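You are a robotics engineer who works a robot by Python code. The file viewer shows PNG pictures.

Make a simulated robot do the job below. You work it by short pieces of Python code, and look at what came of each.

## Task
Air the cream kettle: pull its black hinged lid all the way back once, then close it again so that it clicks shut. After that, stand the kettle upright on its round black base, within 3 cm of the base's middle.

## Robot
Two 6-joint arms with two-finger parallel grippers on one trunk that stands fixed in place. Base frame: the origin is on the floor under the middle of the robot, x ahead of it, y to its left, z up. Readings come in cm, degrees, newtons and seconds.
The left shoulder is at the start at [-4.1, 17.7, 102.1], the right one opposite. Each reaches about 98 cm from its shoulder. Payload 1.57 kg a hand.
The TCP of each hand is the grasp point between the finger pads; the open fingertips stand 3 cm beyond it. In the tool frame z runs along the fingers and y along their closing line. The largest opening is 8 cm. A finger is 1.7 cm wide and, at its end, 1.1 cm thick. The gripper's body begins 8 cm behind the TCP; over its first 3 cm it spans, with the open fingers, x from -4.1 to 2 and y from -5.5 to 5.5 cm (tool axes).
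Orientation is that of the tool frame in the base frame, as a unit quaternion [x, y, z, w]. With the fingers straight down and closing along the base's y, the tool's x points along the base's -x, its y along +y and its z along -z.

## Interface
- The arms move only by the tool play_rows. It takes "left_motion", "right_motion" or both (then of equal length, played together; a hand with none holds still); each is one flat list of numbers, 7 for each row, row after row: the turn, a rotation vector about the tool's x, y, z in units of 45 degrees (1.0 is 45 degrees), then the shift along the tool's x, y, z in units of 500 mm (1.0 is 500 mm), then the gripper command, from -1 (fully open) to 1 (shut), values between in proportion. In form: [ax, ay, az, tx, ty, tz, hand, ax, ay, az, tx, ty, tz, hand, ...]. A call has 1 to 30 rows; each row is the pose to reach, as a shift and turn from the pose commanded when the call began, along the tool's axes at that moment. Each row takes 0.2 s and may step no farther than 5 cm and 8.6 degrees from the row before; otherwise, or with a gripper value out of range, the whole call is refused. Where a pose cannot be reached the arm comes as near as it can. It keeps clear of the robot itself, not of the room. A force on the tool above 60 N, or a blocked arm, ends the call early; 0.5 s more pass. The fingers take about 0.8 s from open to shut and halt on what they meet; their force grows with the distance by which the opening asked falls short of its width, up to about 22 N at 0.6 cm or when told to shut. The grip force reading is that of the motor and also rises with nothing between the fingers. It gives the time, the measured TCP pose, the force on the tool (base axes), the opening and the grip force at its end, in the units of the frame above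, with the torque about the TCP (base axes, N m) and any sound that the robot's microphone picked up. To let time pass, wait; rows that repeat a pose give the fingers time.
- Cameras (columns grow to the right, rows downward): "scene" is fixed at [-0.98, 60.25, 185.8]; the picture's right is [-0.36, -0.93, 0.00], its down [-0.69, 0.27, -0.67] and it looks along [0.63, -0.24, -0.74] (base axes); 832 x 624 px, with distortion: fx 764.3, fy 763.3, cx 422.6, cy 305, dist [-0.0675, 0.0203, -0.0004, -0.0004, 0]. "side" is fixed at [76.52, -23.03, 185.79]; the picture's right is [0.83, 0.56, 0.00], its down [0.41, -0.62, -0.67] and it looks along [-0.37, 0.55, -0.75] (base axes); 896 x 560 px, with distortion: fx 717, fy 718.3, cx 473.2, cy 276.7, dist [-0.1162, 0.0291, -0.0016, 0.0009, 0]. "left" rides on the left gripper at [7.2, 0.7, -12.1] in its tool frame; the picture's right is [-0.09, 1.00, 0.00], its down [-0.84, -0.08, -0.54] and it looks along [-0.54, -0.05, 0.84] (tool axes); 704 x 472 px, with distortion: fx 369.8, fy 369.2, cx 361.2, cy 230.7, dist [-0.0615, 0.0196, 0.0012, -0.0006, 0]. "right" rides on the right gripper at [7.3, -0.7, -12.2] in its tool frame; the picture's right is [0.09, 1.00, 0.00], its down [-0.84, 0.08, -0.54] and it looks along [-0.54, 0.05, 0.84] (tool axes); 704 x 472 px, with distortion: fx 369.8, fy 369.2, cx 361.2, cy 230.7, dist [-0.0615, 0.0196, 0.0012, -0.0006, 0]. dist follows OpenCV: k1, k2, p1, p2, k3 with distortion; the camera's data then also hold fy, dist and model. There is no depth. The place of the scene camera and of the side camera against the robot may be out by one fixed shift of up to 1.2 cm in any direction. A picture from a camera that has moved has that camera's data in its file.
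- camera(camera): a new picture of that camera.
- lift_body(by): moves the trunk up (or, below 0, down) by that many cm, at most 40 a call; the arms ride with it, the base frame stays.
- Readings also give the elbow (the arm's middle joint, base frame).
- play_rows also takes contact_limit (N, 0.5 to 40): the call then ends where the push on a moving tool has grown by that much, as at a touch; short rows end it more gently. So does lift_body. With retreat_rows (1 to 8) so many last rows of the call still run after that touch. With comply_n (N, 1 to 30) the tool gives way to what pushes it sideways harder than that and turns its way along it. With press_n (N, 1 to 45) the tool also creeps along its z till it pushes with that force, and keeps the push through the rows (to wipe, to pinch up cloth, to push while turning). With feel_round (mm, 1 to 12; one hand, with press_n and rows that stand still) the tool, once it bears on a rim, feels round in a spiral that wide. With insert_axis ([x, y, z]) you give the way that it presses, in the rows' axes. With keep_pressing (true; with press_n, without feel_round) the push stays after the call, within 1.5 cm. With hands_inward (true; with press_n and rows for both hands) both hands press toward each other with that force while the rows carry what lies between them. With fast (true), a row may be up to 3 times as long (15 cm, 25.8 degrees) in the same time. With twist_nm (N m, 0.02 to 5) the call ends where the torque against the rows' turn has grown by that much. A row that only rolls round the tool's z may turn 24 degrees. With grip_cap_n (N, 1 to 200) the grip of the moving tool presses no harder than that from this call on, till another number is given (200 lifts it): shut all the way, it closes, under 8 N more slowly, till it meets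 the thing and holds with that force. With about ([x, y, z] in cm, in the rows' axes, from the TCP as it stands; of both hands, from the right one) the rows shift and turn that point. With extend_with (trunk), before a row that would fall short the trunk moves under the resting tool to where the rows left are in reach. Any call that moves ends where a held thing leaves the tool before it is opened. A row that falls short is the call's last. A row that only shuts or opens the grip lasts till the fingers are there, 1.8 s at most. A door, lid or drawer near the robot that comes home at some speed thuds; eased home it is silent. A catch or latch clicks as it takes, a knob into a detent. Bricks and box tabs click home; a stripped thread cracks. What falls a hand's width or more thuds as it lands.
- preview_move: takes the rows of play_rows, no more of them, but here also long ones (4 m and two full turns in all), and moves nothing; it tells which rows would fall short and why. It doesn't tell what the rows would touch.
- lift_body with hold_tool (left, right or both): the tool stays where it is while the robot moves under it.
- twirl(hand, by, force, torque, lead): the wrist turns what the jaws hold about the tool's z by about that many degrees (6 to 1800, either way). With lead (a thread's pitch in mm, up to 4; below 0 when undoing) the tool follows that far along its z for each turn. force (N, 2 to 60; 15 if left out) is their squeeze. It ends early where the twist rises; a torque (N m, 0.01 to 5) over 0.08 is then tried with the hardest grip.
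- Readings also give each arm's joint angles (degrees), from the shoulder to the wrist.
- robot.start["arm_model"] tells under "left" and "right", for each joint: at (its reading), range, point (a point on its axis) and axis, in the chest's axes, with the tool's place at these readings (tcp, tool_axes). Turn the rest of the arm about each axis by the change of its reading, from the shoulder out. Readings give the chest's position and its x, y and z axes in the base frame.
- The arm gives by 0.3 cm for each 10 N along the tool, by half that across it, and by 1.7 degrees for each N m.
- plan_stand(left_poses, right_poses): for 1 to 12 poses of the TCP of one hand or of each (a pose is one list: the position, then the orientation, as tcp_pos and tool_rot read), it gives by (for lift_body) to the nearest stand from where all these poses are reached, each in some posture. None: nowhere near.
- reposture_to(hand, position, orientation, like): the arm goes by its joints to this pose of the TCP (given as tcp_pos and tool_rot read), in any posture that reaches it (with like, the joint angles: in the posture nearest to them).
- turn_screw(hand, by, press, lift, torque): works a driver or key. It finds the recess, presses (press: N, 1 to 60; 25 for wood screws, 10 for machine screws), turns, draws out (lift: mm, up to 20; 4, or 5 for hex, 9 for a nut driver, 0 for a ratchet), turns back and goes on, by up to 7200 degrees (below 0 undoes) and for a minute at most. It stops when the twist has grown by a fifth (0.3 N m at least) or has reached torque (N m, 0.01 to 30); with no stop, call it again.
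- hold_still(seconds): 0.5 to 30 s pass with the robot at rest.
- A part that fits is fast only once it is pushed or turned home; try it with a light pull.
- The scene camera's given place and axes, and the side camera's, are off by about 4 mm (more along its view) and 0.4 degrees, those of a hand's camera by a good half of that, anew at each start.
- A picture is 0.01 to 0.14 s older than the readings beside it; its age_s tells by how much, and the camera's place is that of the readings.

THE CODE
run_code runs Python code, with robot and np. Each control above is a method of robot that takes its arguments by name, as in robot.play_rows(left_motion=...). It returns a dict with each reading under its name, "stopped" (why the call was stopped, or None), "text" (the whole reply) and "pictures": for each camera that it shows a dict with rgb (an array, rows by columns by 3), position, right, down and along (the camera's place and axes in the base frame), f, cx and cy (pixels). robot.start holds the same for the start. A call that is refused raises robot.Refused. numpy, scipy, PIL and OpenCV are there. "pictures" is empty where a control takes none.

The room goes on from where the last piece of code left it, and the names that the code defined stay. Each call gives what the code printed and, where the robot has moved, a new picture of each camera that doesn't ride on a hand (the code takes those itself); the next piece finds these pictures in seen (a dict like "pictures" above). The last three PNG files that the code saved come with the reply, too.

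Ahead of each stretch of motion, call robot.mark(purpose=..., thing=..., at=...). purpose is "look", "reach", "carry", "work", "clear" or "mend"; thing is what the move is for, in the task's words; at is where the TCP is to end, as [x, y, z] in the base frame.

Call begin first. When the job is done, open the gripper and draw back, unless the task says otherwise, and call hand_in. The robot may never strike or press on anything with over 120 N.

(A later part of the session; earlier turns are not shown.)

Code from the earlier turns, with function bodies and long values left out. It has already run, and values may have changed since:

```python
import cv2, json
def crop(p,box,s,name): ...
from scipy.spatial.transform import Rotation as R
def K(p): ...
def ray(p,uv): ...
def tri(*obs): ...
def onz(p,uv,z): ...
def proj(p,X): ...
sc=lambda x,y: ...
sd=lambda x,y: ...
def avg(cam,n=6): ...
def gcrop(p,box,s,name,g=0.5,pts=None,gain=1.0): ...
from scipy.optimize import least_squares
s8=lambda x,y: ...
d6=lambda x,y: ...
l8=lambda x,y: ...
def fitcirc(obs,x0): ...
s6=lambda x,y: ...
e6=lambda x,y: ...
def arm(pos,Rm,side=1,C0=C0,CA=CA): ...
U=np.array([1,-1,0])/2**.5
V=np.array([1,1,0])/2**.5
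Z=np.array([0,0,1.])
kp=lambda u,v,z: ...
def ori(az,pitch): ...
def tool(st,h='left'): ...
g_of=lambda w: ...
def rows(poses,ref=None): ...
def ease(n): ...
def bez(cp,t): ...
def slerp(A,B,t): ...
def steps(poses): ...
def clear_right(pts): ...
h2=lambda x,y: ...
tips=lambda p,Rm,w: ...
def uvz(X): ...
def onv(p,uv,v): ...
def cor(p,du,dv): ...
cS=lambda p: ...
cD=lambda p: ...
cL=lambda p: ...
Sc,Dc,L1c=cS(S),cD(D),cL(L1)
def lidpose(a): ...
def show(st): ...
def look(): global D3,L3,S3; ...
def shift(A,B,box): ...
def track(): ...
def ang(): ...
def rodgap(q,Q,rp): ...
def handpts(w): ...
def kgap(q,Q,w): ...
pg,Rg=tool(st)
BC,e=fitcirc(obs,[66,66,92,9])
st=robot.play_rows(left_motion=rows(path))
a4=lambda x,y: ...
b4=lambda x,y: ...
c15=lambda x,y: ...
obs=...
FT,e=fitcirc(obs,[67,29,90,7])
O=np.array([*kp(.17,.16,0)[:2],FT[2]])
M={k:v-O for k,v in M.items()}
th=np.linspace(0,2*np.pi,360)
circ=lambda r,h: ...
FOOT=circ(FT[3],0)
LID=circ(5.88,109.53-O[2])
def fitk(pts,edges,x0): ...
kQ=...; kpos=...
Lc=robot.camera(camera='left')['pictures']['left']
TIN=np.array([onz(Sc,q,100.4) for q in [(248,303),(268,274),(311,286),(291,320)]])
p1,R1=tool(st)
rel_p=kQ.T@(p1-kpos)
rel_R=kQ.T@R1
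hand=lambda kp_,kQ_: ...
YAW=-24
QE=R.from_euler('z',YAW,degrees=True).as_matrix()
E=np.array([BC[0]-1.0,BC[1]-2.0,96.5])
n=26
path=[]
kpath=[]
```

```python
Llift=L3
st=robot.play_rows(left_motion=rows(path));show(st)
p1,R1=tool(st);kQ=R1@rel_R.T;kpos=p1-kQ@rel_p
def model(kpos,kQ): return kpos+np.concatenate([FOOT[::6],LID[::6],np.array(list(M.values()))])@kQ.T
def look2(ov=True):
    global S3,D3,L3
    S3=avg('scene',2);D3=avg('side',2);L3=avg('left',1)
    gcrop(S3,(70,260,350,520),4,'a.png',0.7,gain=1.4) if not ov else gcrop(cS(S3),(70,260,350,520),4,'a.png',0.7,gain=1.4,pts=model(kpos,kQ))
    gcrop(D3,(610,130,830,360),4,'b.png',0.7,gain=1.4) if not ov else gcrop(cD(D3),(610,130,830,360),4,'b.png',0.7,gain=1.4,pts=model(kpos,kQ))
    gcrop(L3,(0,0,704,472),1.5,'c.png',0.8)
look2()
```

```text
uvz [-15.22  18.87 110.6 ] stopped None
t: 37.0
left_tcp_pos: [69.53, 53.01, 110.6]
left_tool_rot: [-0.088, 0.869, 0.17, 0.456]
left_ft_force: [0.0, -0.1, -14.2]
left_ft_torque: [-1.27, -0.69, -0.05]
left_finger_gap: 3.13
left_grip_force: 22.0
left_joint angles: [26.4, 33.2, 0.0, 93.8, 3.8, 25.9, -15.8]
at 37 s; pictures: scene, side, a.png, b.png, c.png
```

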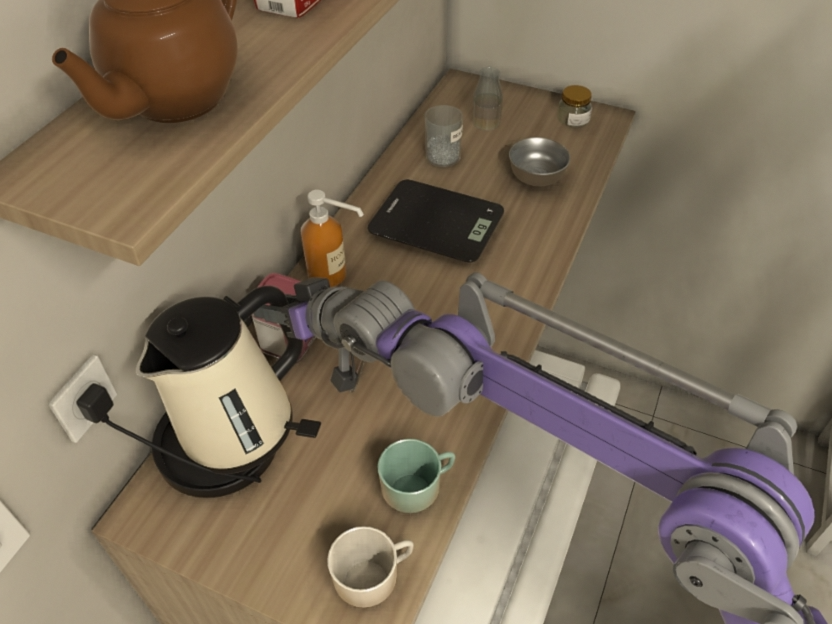

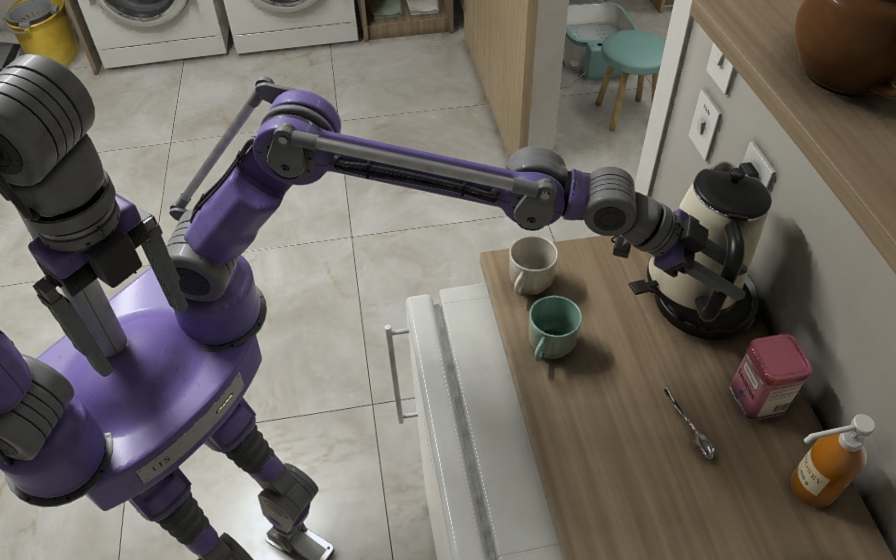

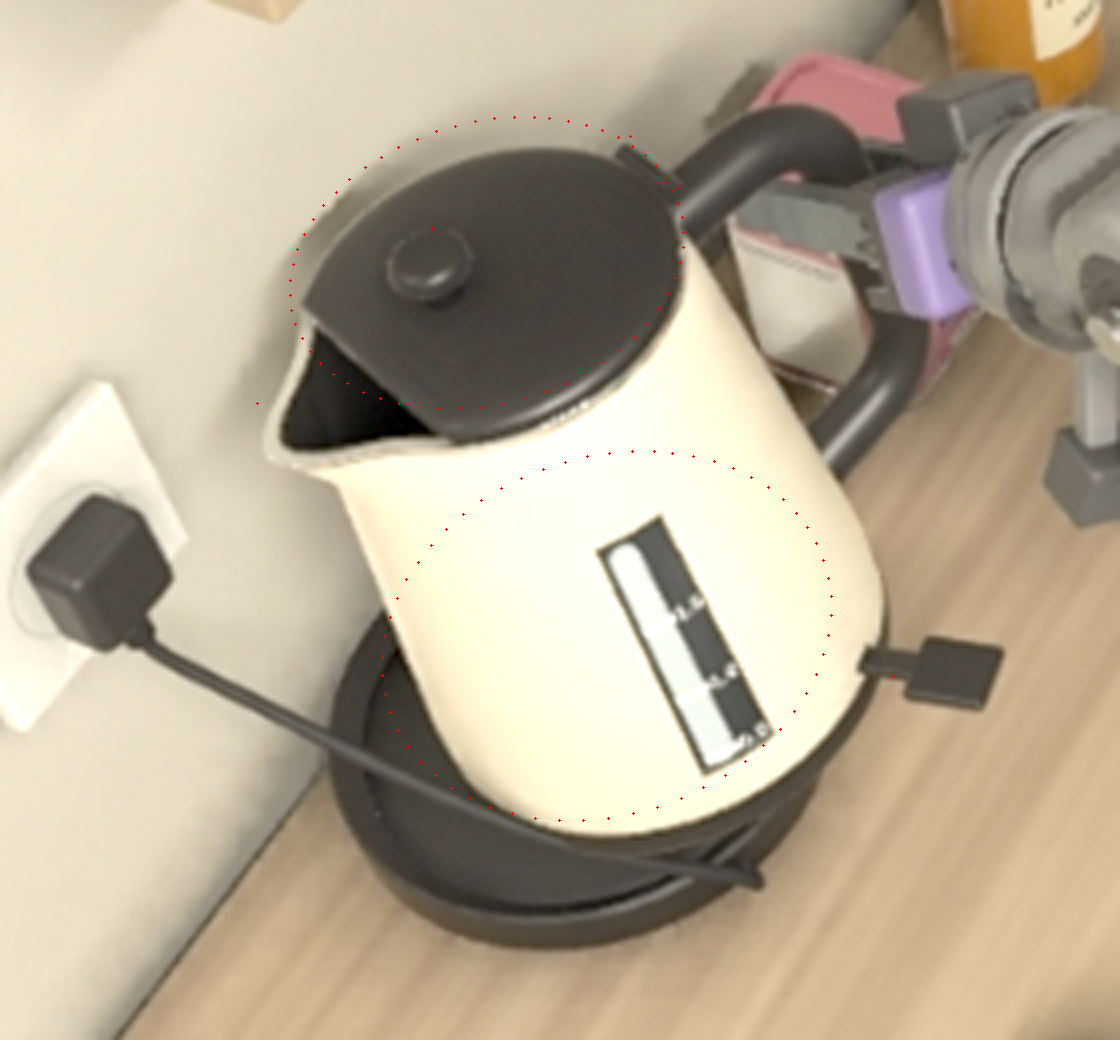

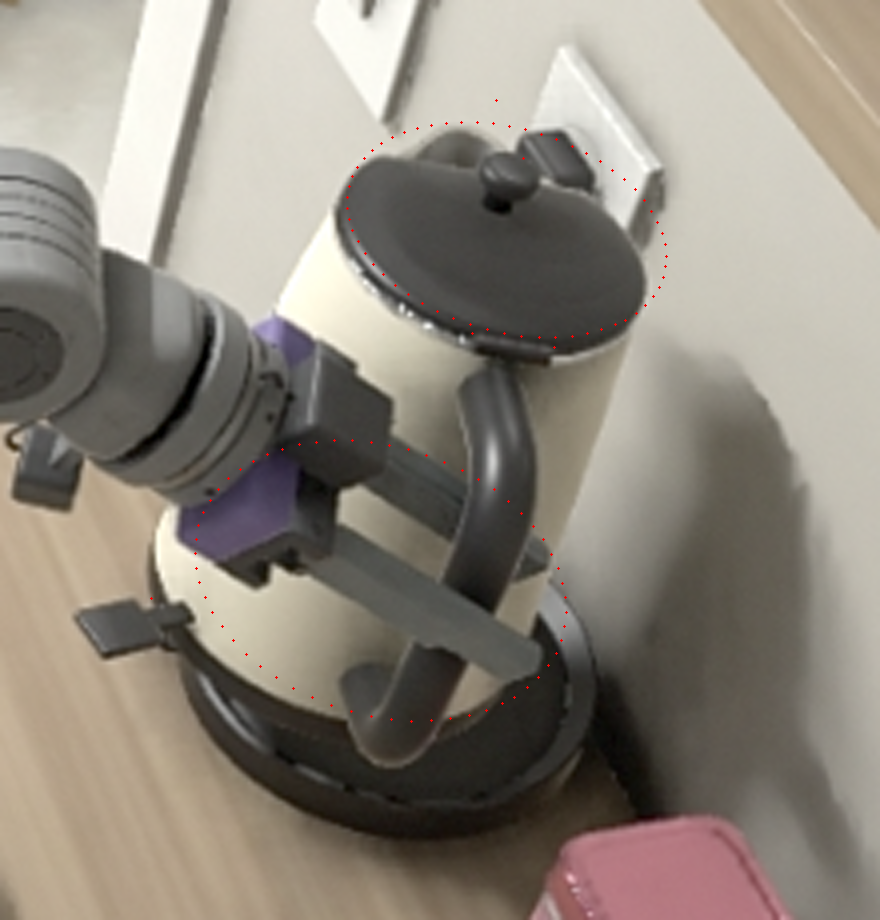

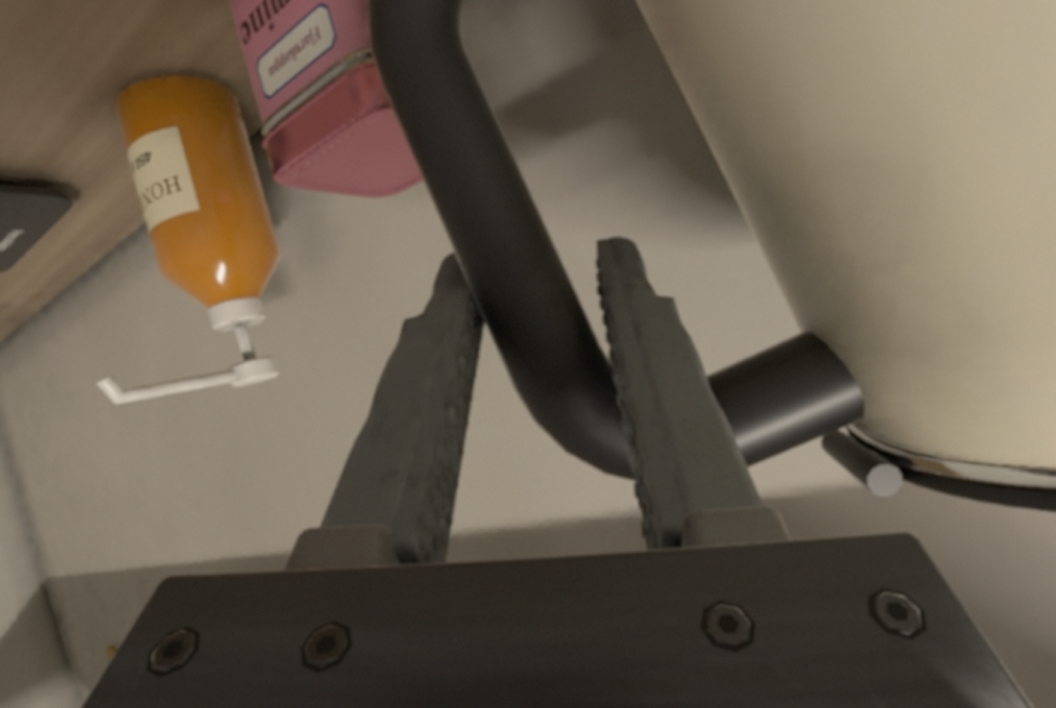

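```python
A4=lambda x,y:(70+(x+.5)/4-.5,260+(y+.5)/4-.5)
B4=lambda x,y:(610+(x+.5)/4-.5,130+(y+.5)/4-.5)
kpos,kQ=fitk([(Sc,'knob',A4(430,263)),(Sc,'spout',A4(272,455)),(Sc,'sw',A4(955,670)),(Sc,'hf',A4(623,151)),(Sc,'hn',A4(677,188)),(Dc,'knob',B4(511,176)),(Dc,'hn',B4(473,343)),(Dc,'hf',B4(552,357)),(Dc,'sw',B4(120,627))],
  [(Sc,FOOT,[A4(*q) for q in [(888,625),(866,715),(825,768)]]),(Dc,FOOT,[B4(*q) for q in [(148,560),(155,595)]]),(Sc,LID,[A4(*q) for q in [(345,240),(420,180),(540,149),(680,260),(640,355),(540,418)]]),(Dc,LID,[B4(*q) for q in [(337,215),(380,283),(440,325),(646,290),(620,230),(610,340)]])],np.r_[kpos,R.from_matrix(kQ).as_rotvec()])
rel_p=kQ.T@(p1-kpos);rel_R=kQ.T@R1;print('tcp in kettle',rel_p@U,rel_p@V,rel_p[2])
obs=[(Sc,s6(*q)) for q in [(190,500),(235,390),(330,290),(450,222),(580,203),(700,228),(790,295),(835,400)]]+[(Dc,e6(*q)) for q in [(215,275),(290,210),(400,186),(520,208),(620,260),(700,345),(732,430)]]
print('base floor',fitcirc(obs,[66,66,91,8]),BC)
obs=[(Sc,s6(*q)) for q in [(300,795),(460,825),(640,790),(850,600)]]+[(Dc,e6(*q)) for q in [(200,505),(330,608),(520,657),(680,605)]]
print('base bottom',fitcirc(obs,[66,66,90,9]))
print('tip',proj(Dc,[p1+R1@np.array([x,-1.57-y,3]) for x in (-.85,.85) for y in (.2,1.1)]),B4(542,655),B4(508,685))
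gcrop(Sc,(130,360,300,510),6,'a.png',0.6,gain=2.5,pts=np.concatenate([BC[:3]+circ(BC[3],0)[::4],BC[:3]+circ(8.0,-.7)[::4]]))
gcrop(Dc,(630,230,780,350),6,'b.png',0.6,gain=2.5,pts=np.concatenate([BC[:3]+circ(BC[3],0)[::4],BC[:3]+circ(8.0,-.7)[::4]]))
```

```text
foot centre [63.91 62.51 95.94] axis [0.05 0.09 0.99] tilt 6.2 rot(u,v,z) [ -5.62  -2.57 -20.19] res 2.59 lowest 95.1
tcp in kettle 11.85184708782023 -0.15038302853076715 14.008871385706184
base floor (array([66.42, 66.16, 90.63,  7.86]), np.float64(0.14181448136628827)) [66.53 66.14 91.32  8.93]
base bottom (array([66.39, 66.43, 89.23,  8.9 ]), np.float64(0.09969852535331292))
tip [[745.42 289.7 ]
 [744.93 295.17]
 [736.35 293.17]
 [735.82 298.58]] (745.125, 293.375) (736.625, 300.875)
at 37 s; pictures: a.png, b.png
```

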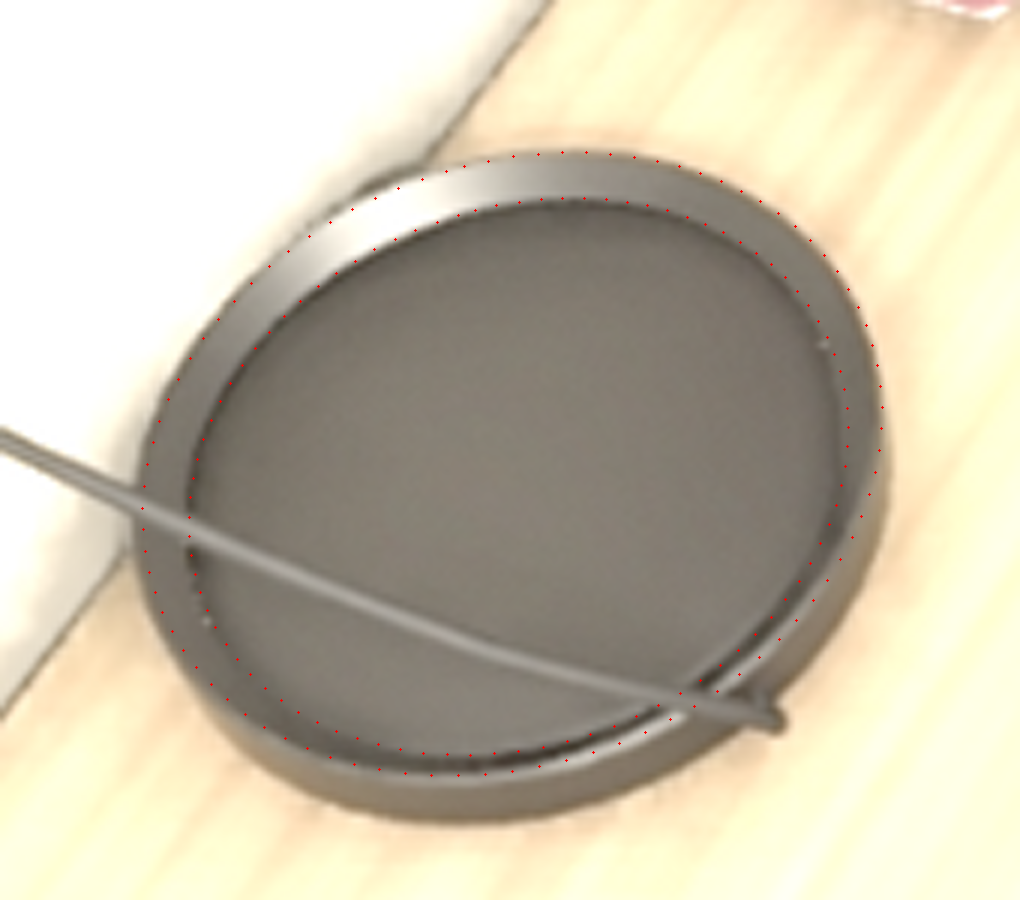

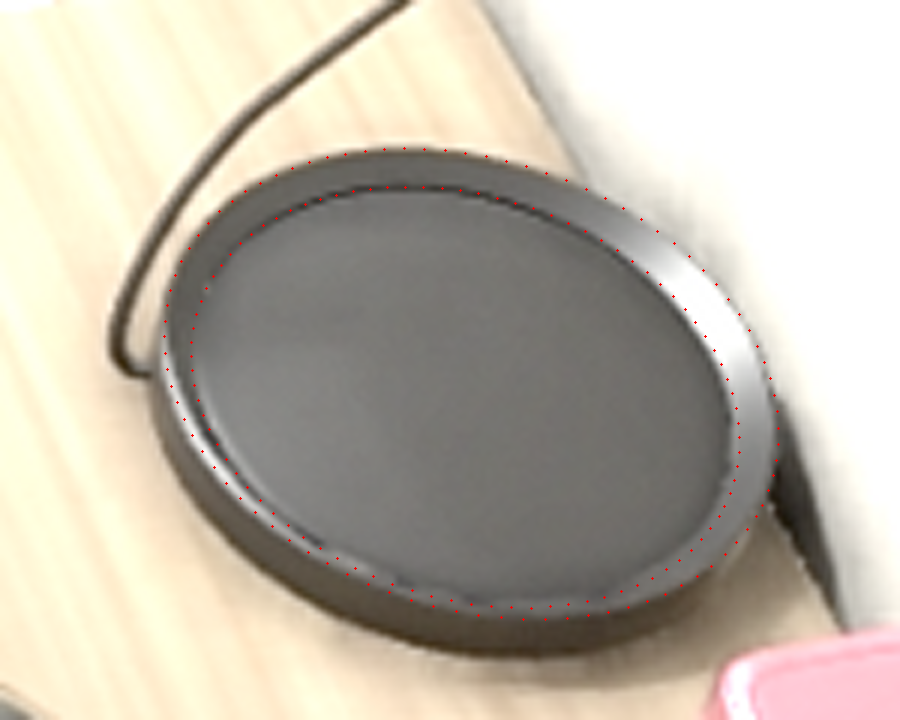

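```python
BM=np.array([66.46,66.16,90.63])
QE=R.from_euler('z',-22,degrees=True).as_matrix()
E=BM+[0.2,0.3,2.4]
path=[(*hand(bez([kpos,np.r_[E[:2],kpos[2]-.5],E],t),slerp(kQ,QE,min(1,1.4*t))),1) for t in ease(10)]
print(steps(path))
st=robot.play_rows(left_motion=rows(path));show(st)
p1,R1=tool(st);kQ=R1@rel_R.T;kpos=p1-kQ@rel_p;print(kpos)
look2()
```

```text
[0.71 1.33]
uvz [-15.72  21.7  107.15] stopped None
t: 39.3
left_tcp_pos: [71.18, 55.36, 107.15]
left_tool_rot: [-0.06, 0.849, 0.196, 0.486]
left_ft_force: [0.9, 0.2, -14.7]
left_ft_torque: [-1.3, -0.68, 0.0]
left_finger_gap: 3.12
left_grip_force: 21.8
left_joint angles: [27.6, 38.5, 0.0, 99.7, 7.7, 21.0, -23.2]
[66.7  66.21 93.05]
at 39 s; pictures: scene, side, a.png, b.png, c.png
```

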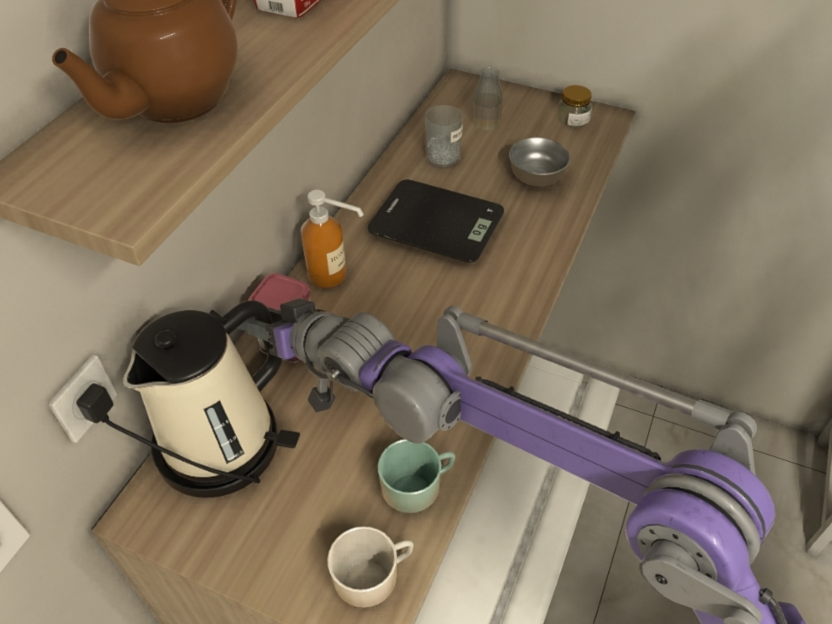

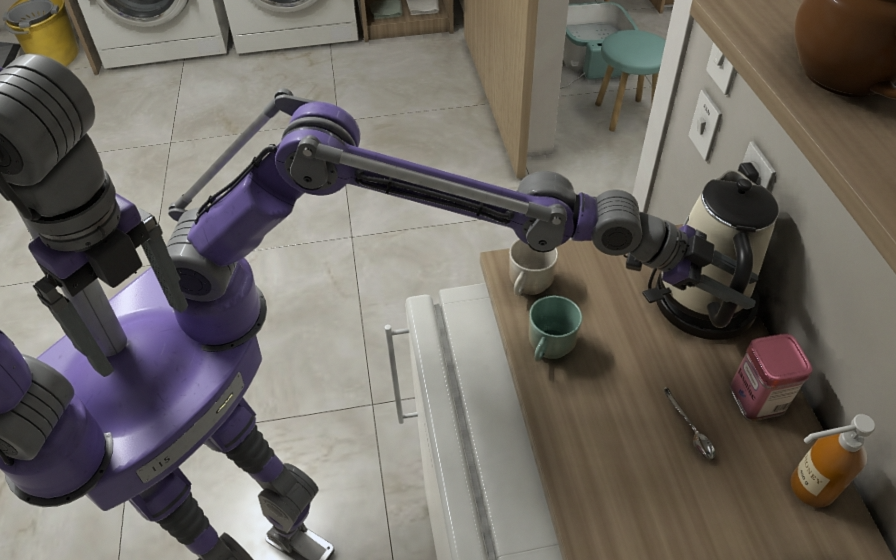

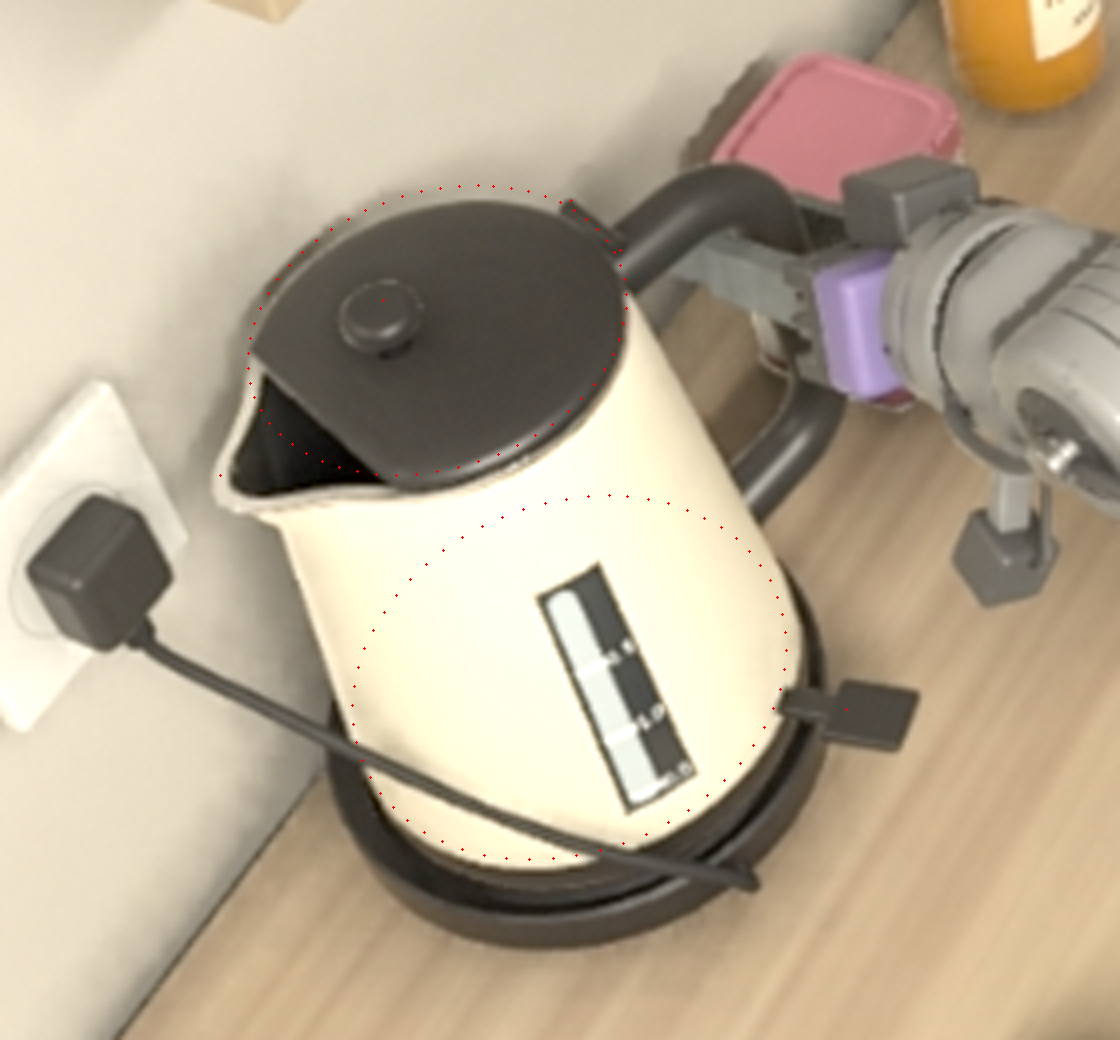

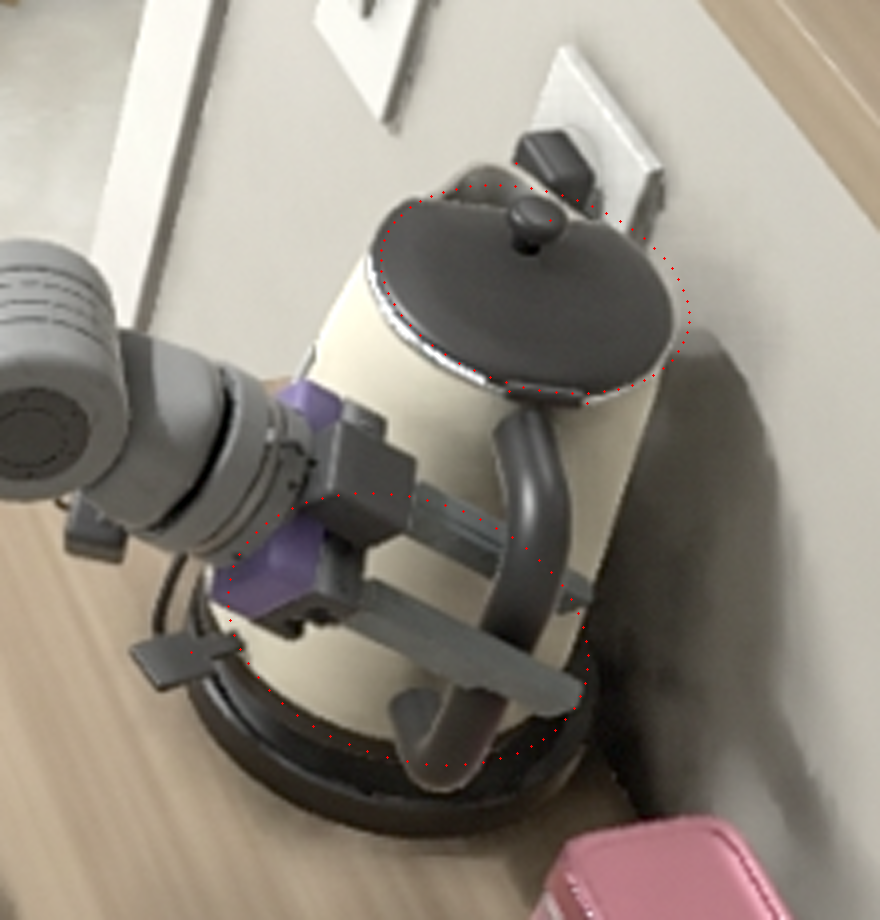

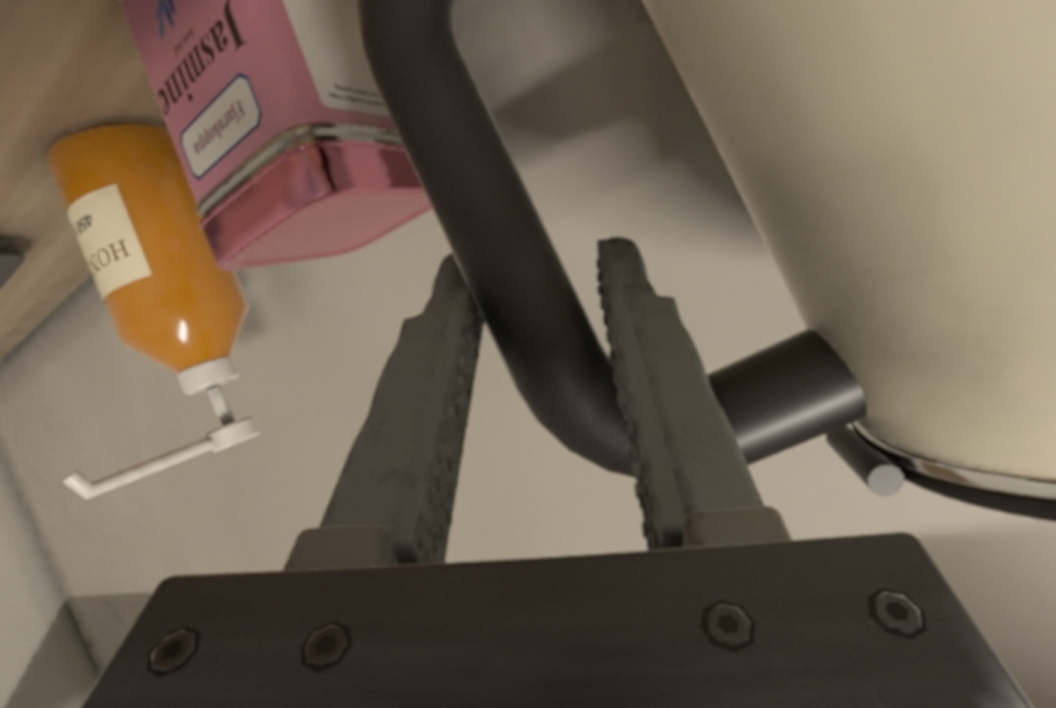

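```python
kpos,kQ=fitk([(Sc,'knob',A4(381,315)),(Sc,'spout',A4(222,500)),(Sc,'sw',A4(871,714)),(Sc,'hf',A4(566,206)),(Sc,'hn',A4(620,244)),(Dc,'knob',B4(538,219)),(Dc,'hn',B4(505,389)),(Dc,'hf',B4(584,401)),(Dc,'sw',B4(175,659)),(Dc,'spout',B4(490,164))],
  [(Sc,FOOT,[A4(*q) for q in [(410,845),(470,880),(550,890),(640,874),(740,810),(775,760)]]),(Dc,FOOT,[B4(*q) for q in [(235,690),(300,742),(370,764)]]),(Sc,LID,[A4(*q) for q in [(290,295),(370,228),(480,201),(624,320),(585,405),(480,470)]]),(Dc,LID,[B4(*q) for q in [(372,252),(410,325),(480,372),(673,325),(645,270),(640,380)]])],np.r_[kpos,R.from_matrix(kQ).as_rotvec()])
rel_p=kQ.T@(p1-kpos);rel_R=kQ.T@R1;print('tcp in kettle',rel_p@U,rel_p@V,rel_p[2])
gcrop(cS(S3),(130,380,310,510),6,'a.png',0.6,gain=2.5,pts=model(kpos,kQ))
gcrop(cD(D3),(630,230,780,350),6,'b.png',0.6,gain=2.5,pts=model(kpos,kQ))
```

```text
foot centre [65.31 65.74 92.79] axis [0.05 0.04 1.  ] tilt 3.6 rot(u,v,z) [ -3.63   0.01 -18.26] res 2.8 lowest 92.3
tcp in kettle 12.053437331022845 -0.3183907384025481 14.249975892278876
at 39 s; pictures: a.png, b.png
```

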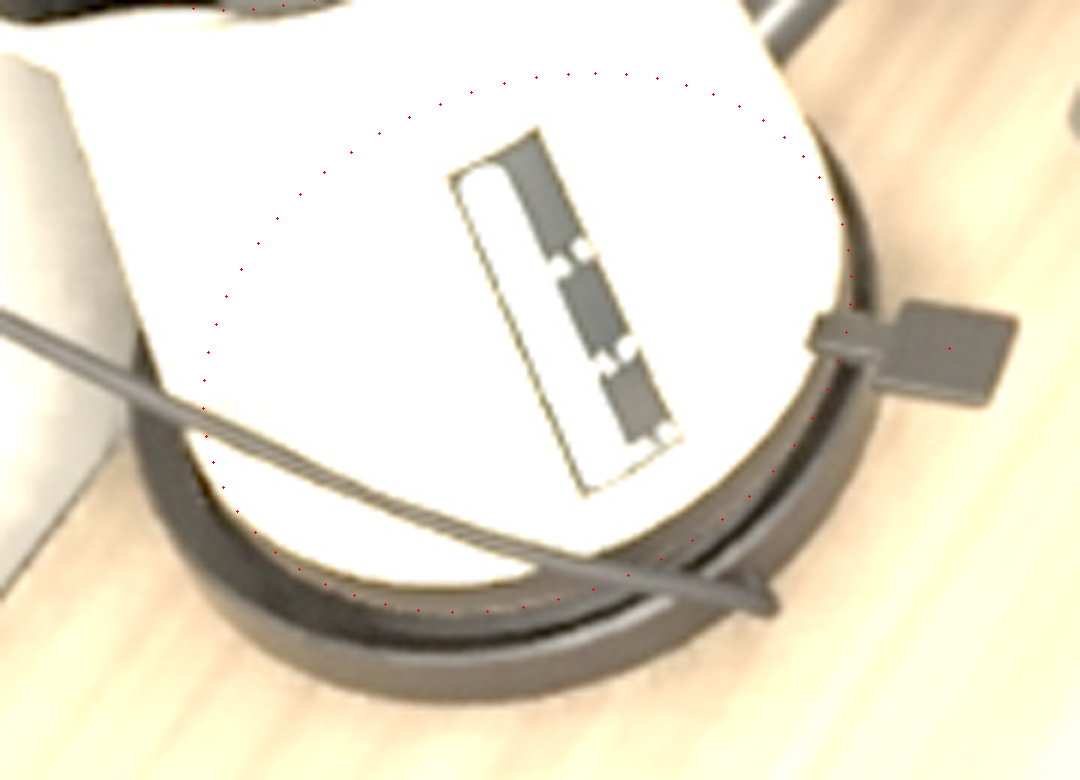

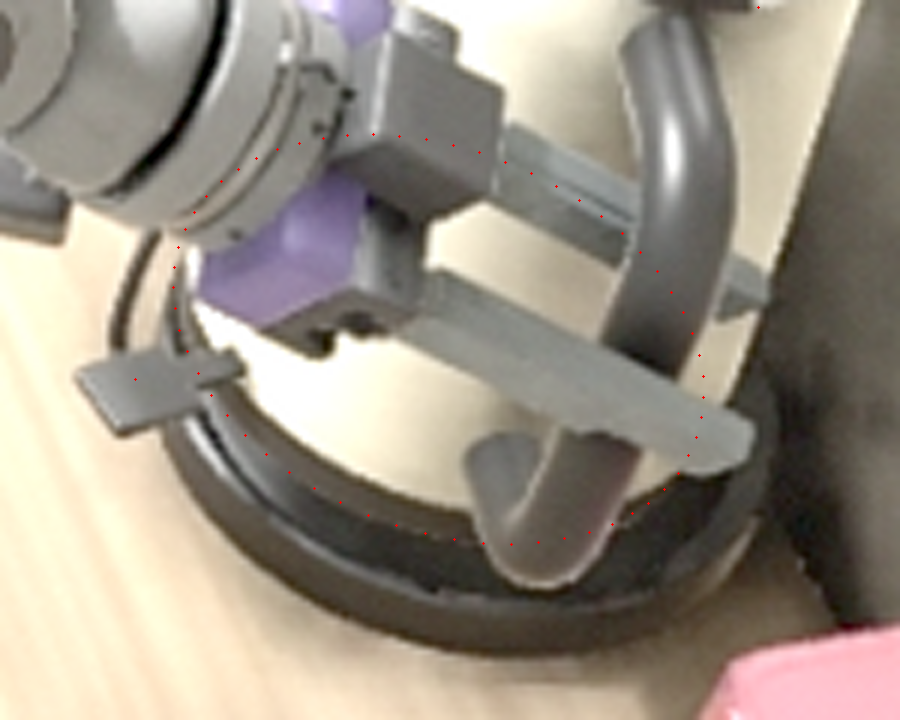

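```python
QE=R.from_euler('z',-18.3,degrees=True).as_matrix()
E1=BM+[0,0,0.5]
path=[(*hand(bez([kpos,np.r_[BM[:2],kpos[2]-.2],E1],t),kQ),1) for t in (.1,.28,.48,.68,.86,1)]
path+=[(*hand(BM+[0,0,.5*(1-t)],slerp(kQ,QE,t)),1) for t in (.33,.67,1)]+[(*hand(BM-[0,0,d],QE),1) for d in (.15,.3)]
st=robot.play_rows(left_motion=rows(path),contact_limit=15);show(st)
p1,R1=tool(st);print(path[-1][0]);kQ=QE;kpos=BM.copy()
look2()
```

```text
uvz [-15.15  21.94 105.12] stopped stopped in row 11 (left hand): the force on the tool changed by as much as was asked; the commanded pose now lies on the row's line, as far along as the tool got
t: 42.0
left_tcp_pos: [71.75, 55.13, 105.12]
left_tool_rot: [-0.046, 0.834, 0.217, 0.505]
left_ft_force: [1.0, 0.6, -9.6]
left_ft_torque: [-1.06, -0.52, -0.07]
left_finger_gap: 3.12
left_grip_force: 22.1
left_joint angles: [27.0, 39.9, 0.0, 104.6, 5.1, 17.5, -22.4]
stopped in row 11 (left hand): the force on the tool changed by as much as was asked; the commanded pose now lies on the row's line, as far along as the tool got
[ 71.59  55.25 104.58]
at 42 s; pictures: scene, side, a.png, b.png, c.png
```

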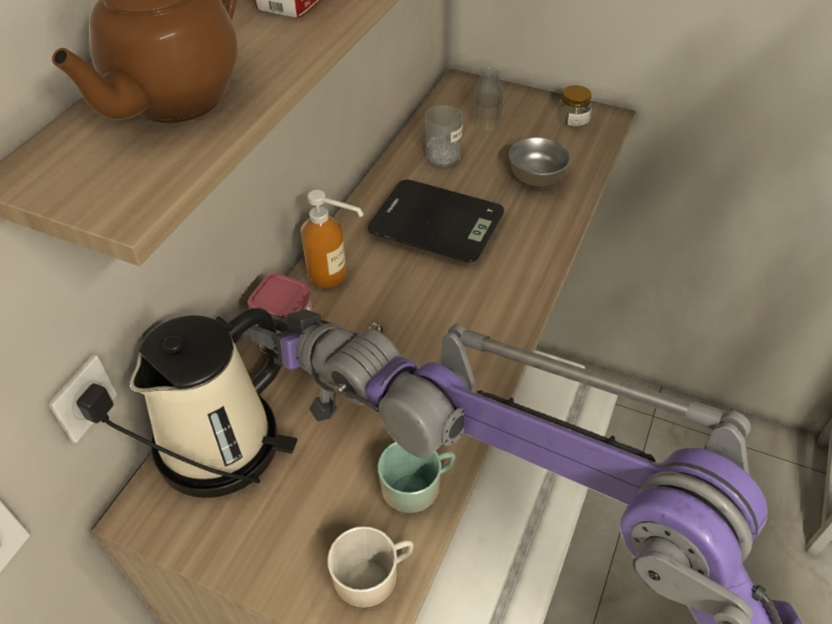

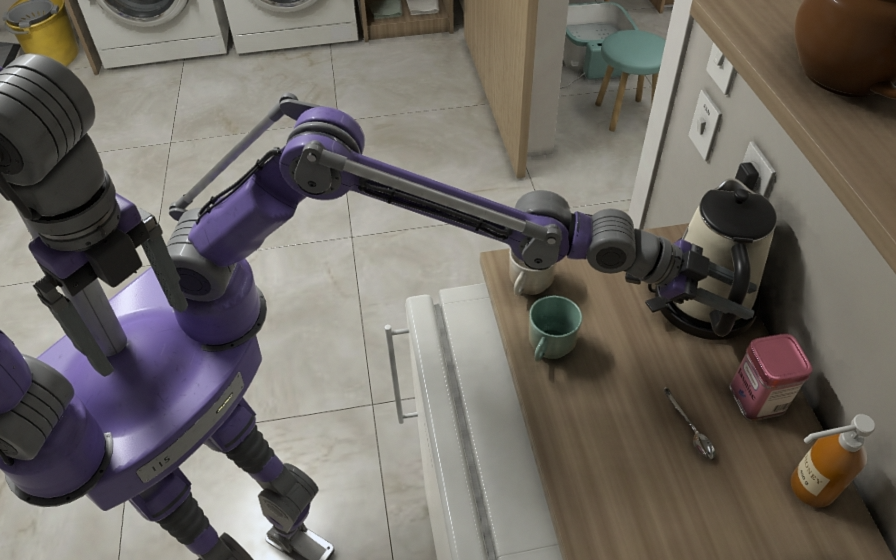

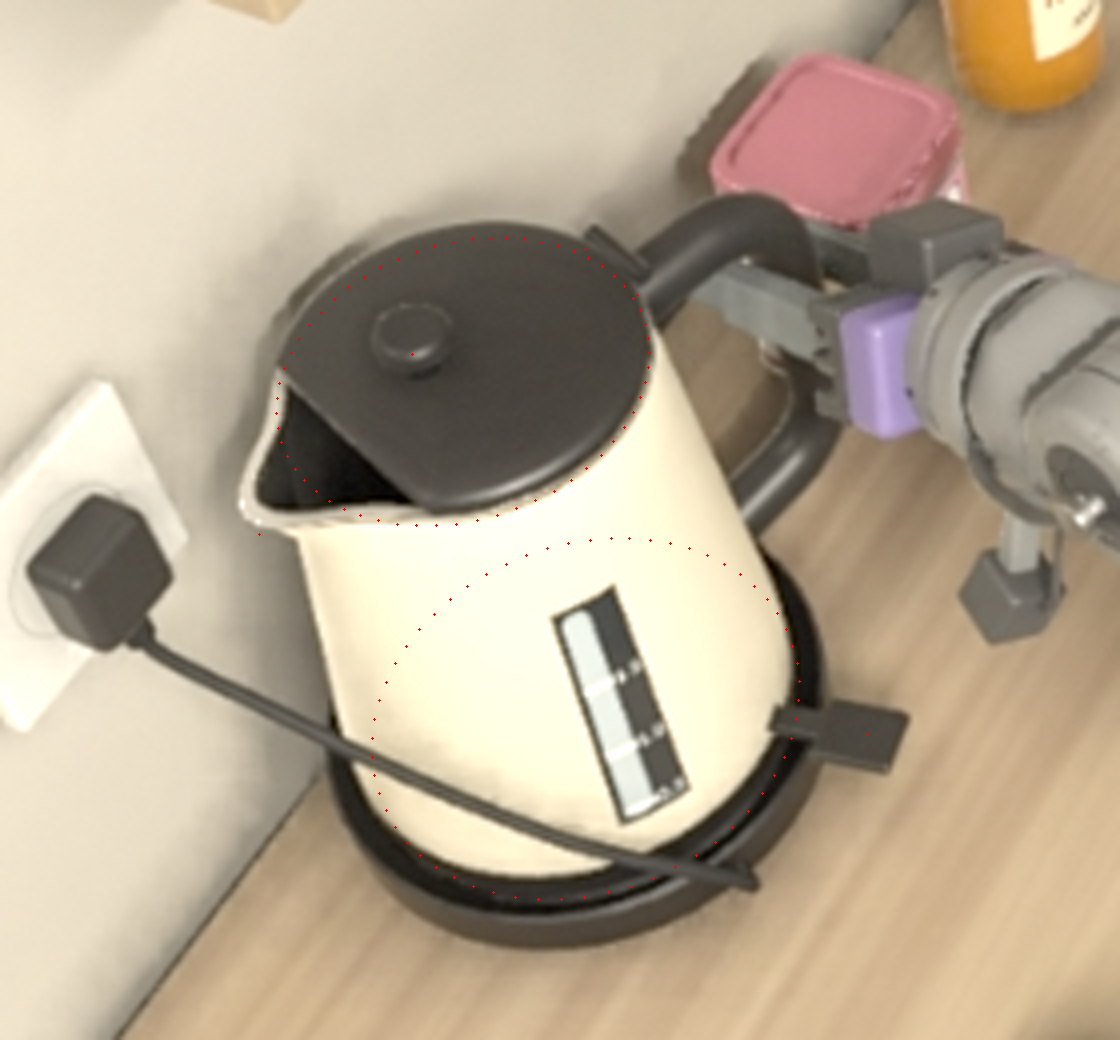

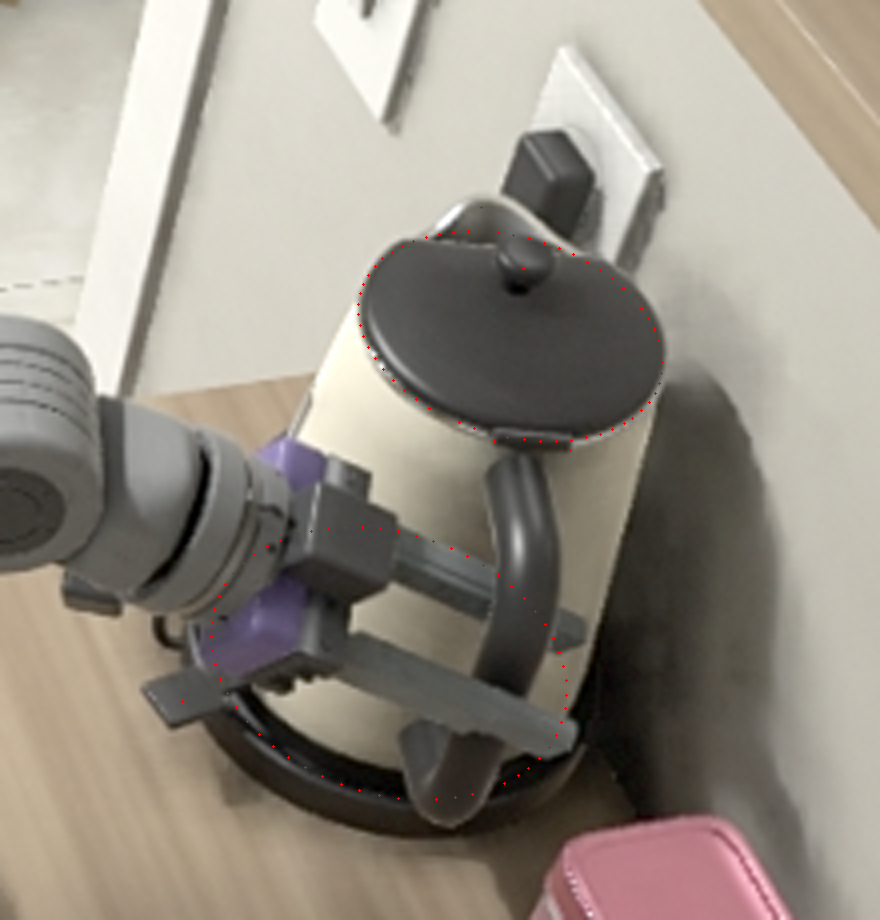

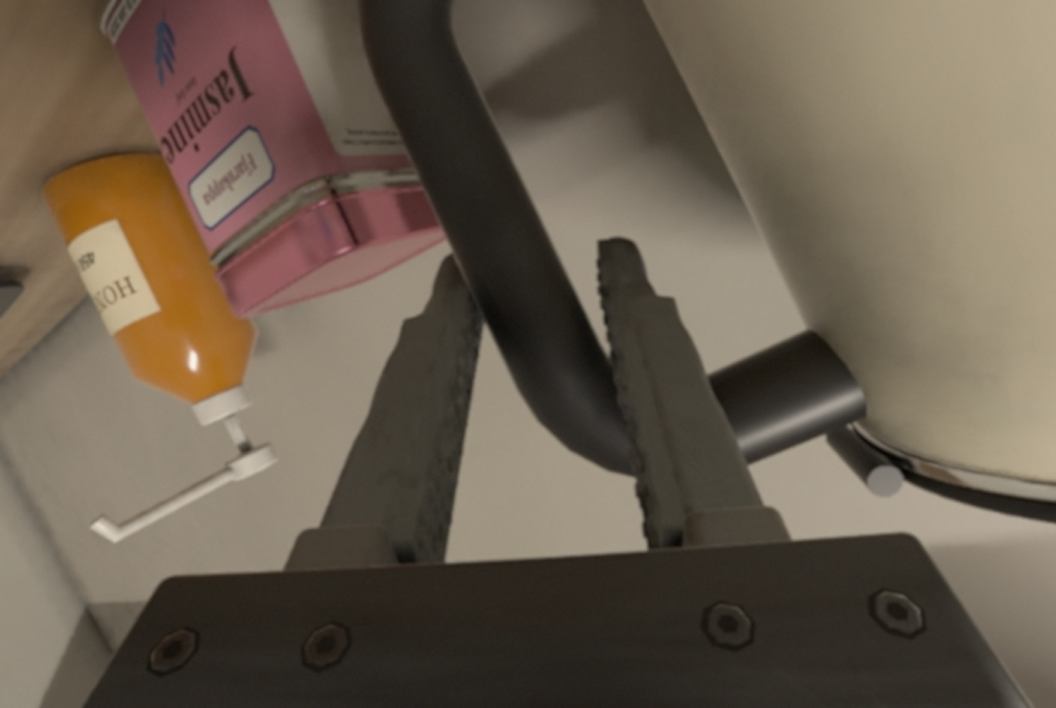

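```python
kseat=np.array([66.55,66.2,90.9])
def tok(q,Q): return O+QE.T@(q-kseat),QE.T@Q
for w,dz in ((3.12,0),(4.3,-.15),(4.6,-.6)): print(w,kgap(*tok(p1+dz*Z,R1),w))
robot.mark(purpose='clear',thing="kettle's handle",at=list(map(float,p1-14*R1[:,2]+3*Z)))
st=robot.play_rows(left_motion=rows([(p1-.12*Z,R1,1),(p1-.2*Z,R1,g_of(4.3)),(p1-.25*Z,R1,g_of(4.3))]));show(st)
look2()
```

```text
3.12 [-0.28  2.06  8.9 ]
4.3 [-0.19  1.51  8.34]
4.6 [0.18 1.33 8.2 ]
uvz [-15.27  22.05 104.78] stopped None
t: 43.6
left_tcp_pos: [71.75, 55.29, 104.78]
left_tool_rot: [-0.053, 0.832, 0.211, 0.509]
left_ft_force: [-0.4, -0.8, 0.3]
left_ft_torque: [0.0, -0.02, -0.04]
left_finger_gap: 4.25
left_grip_force: 0.1
left_joint angles: [27.1, 40.5, 0.0, 105.1, 6.5, 17.2, -22.6]
at 44 s; pictures: scene, side, a.png, b.png, c.png
```

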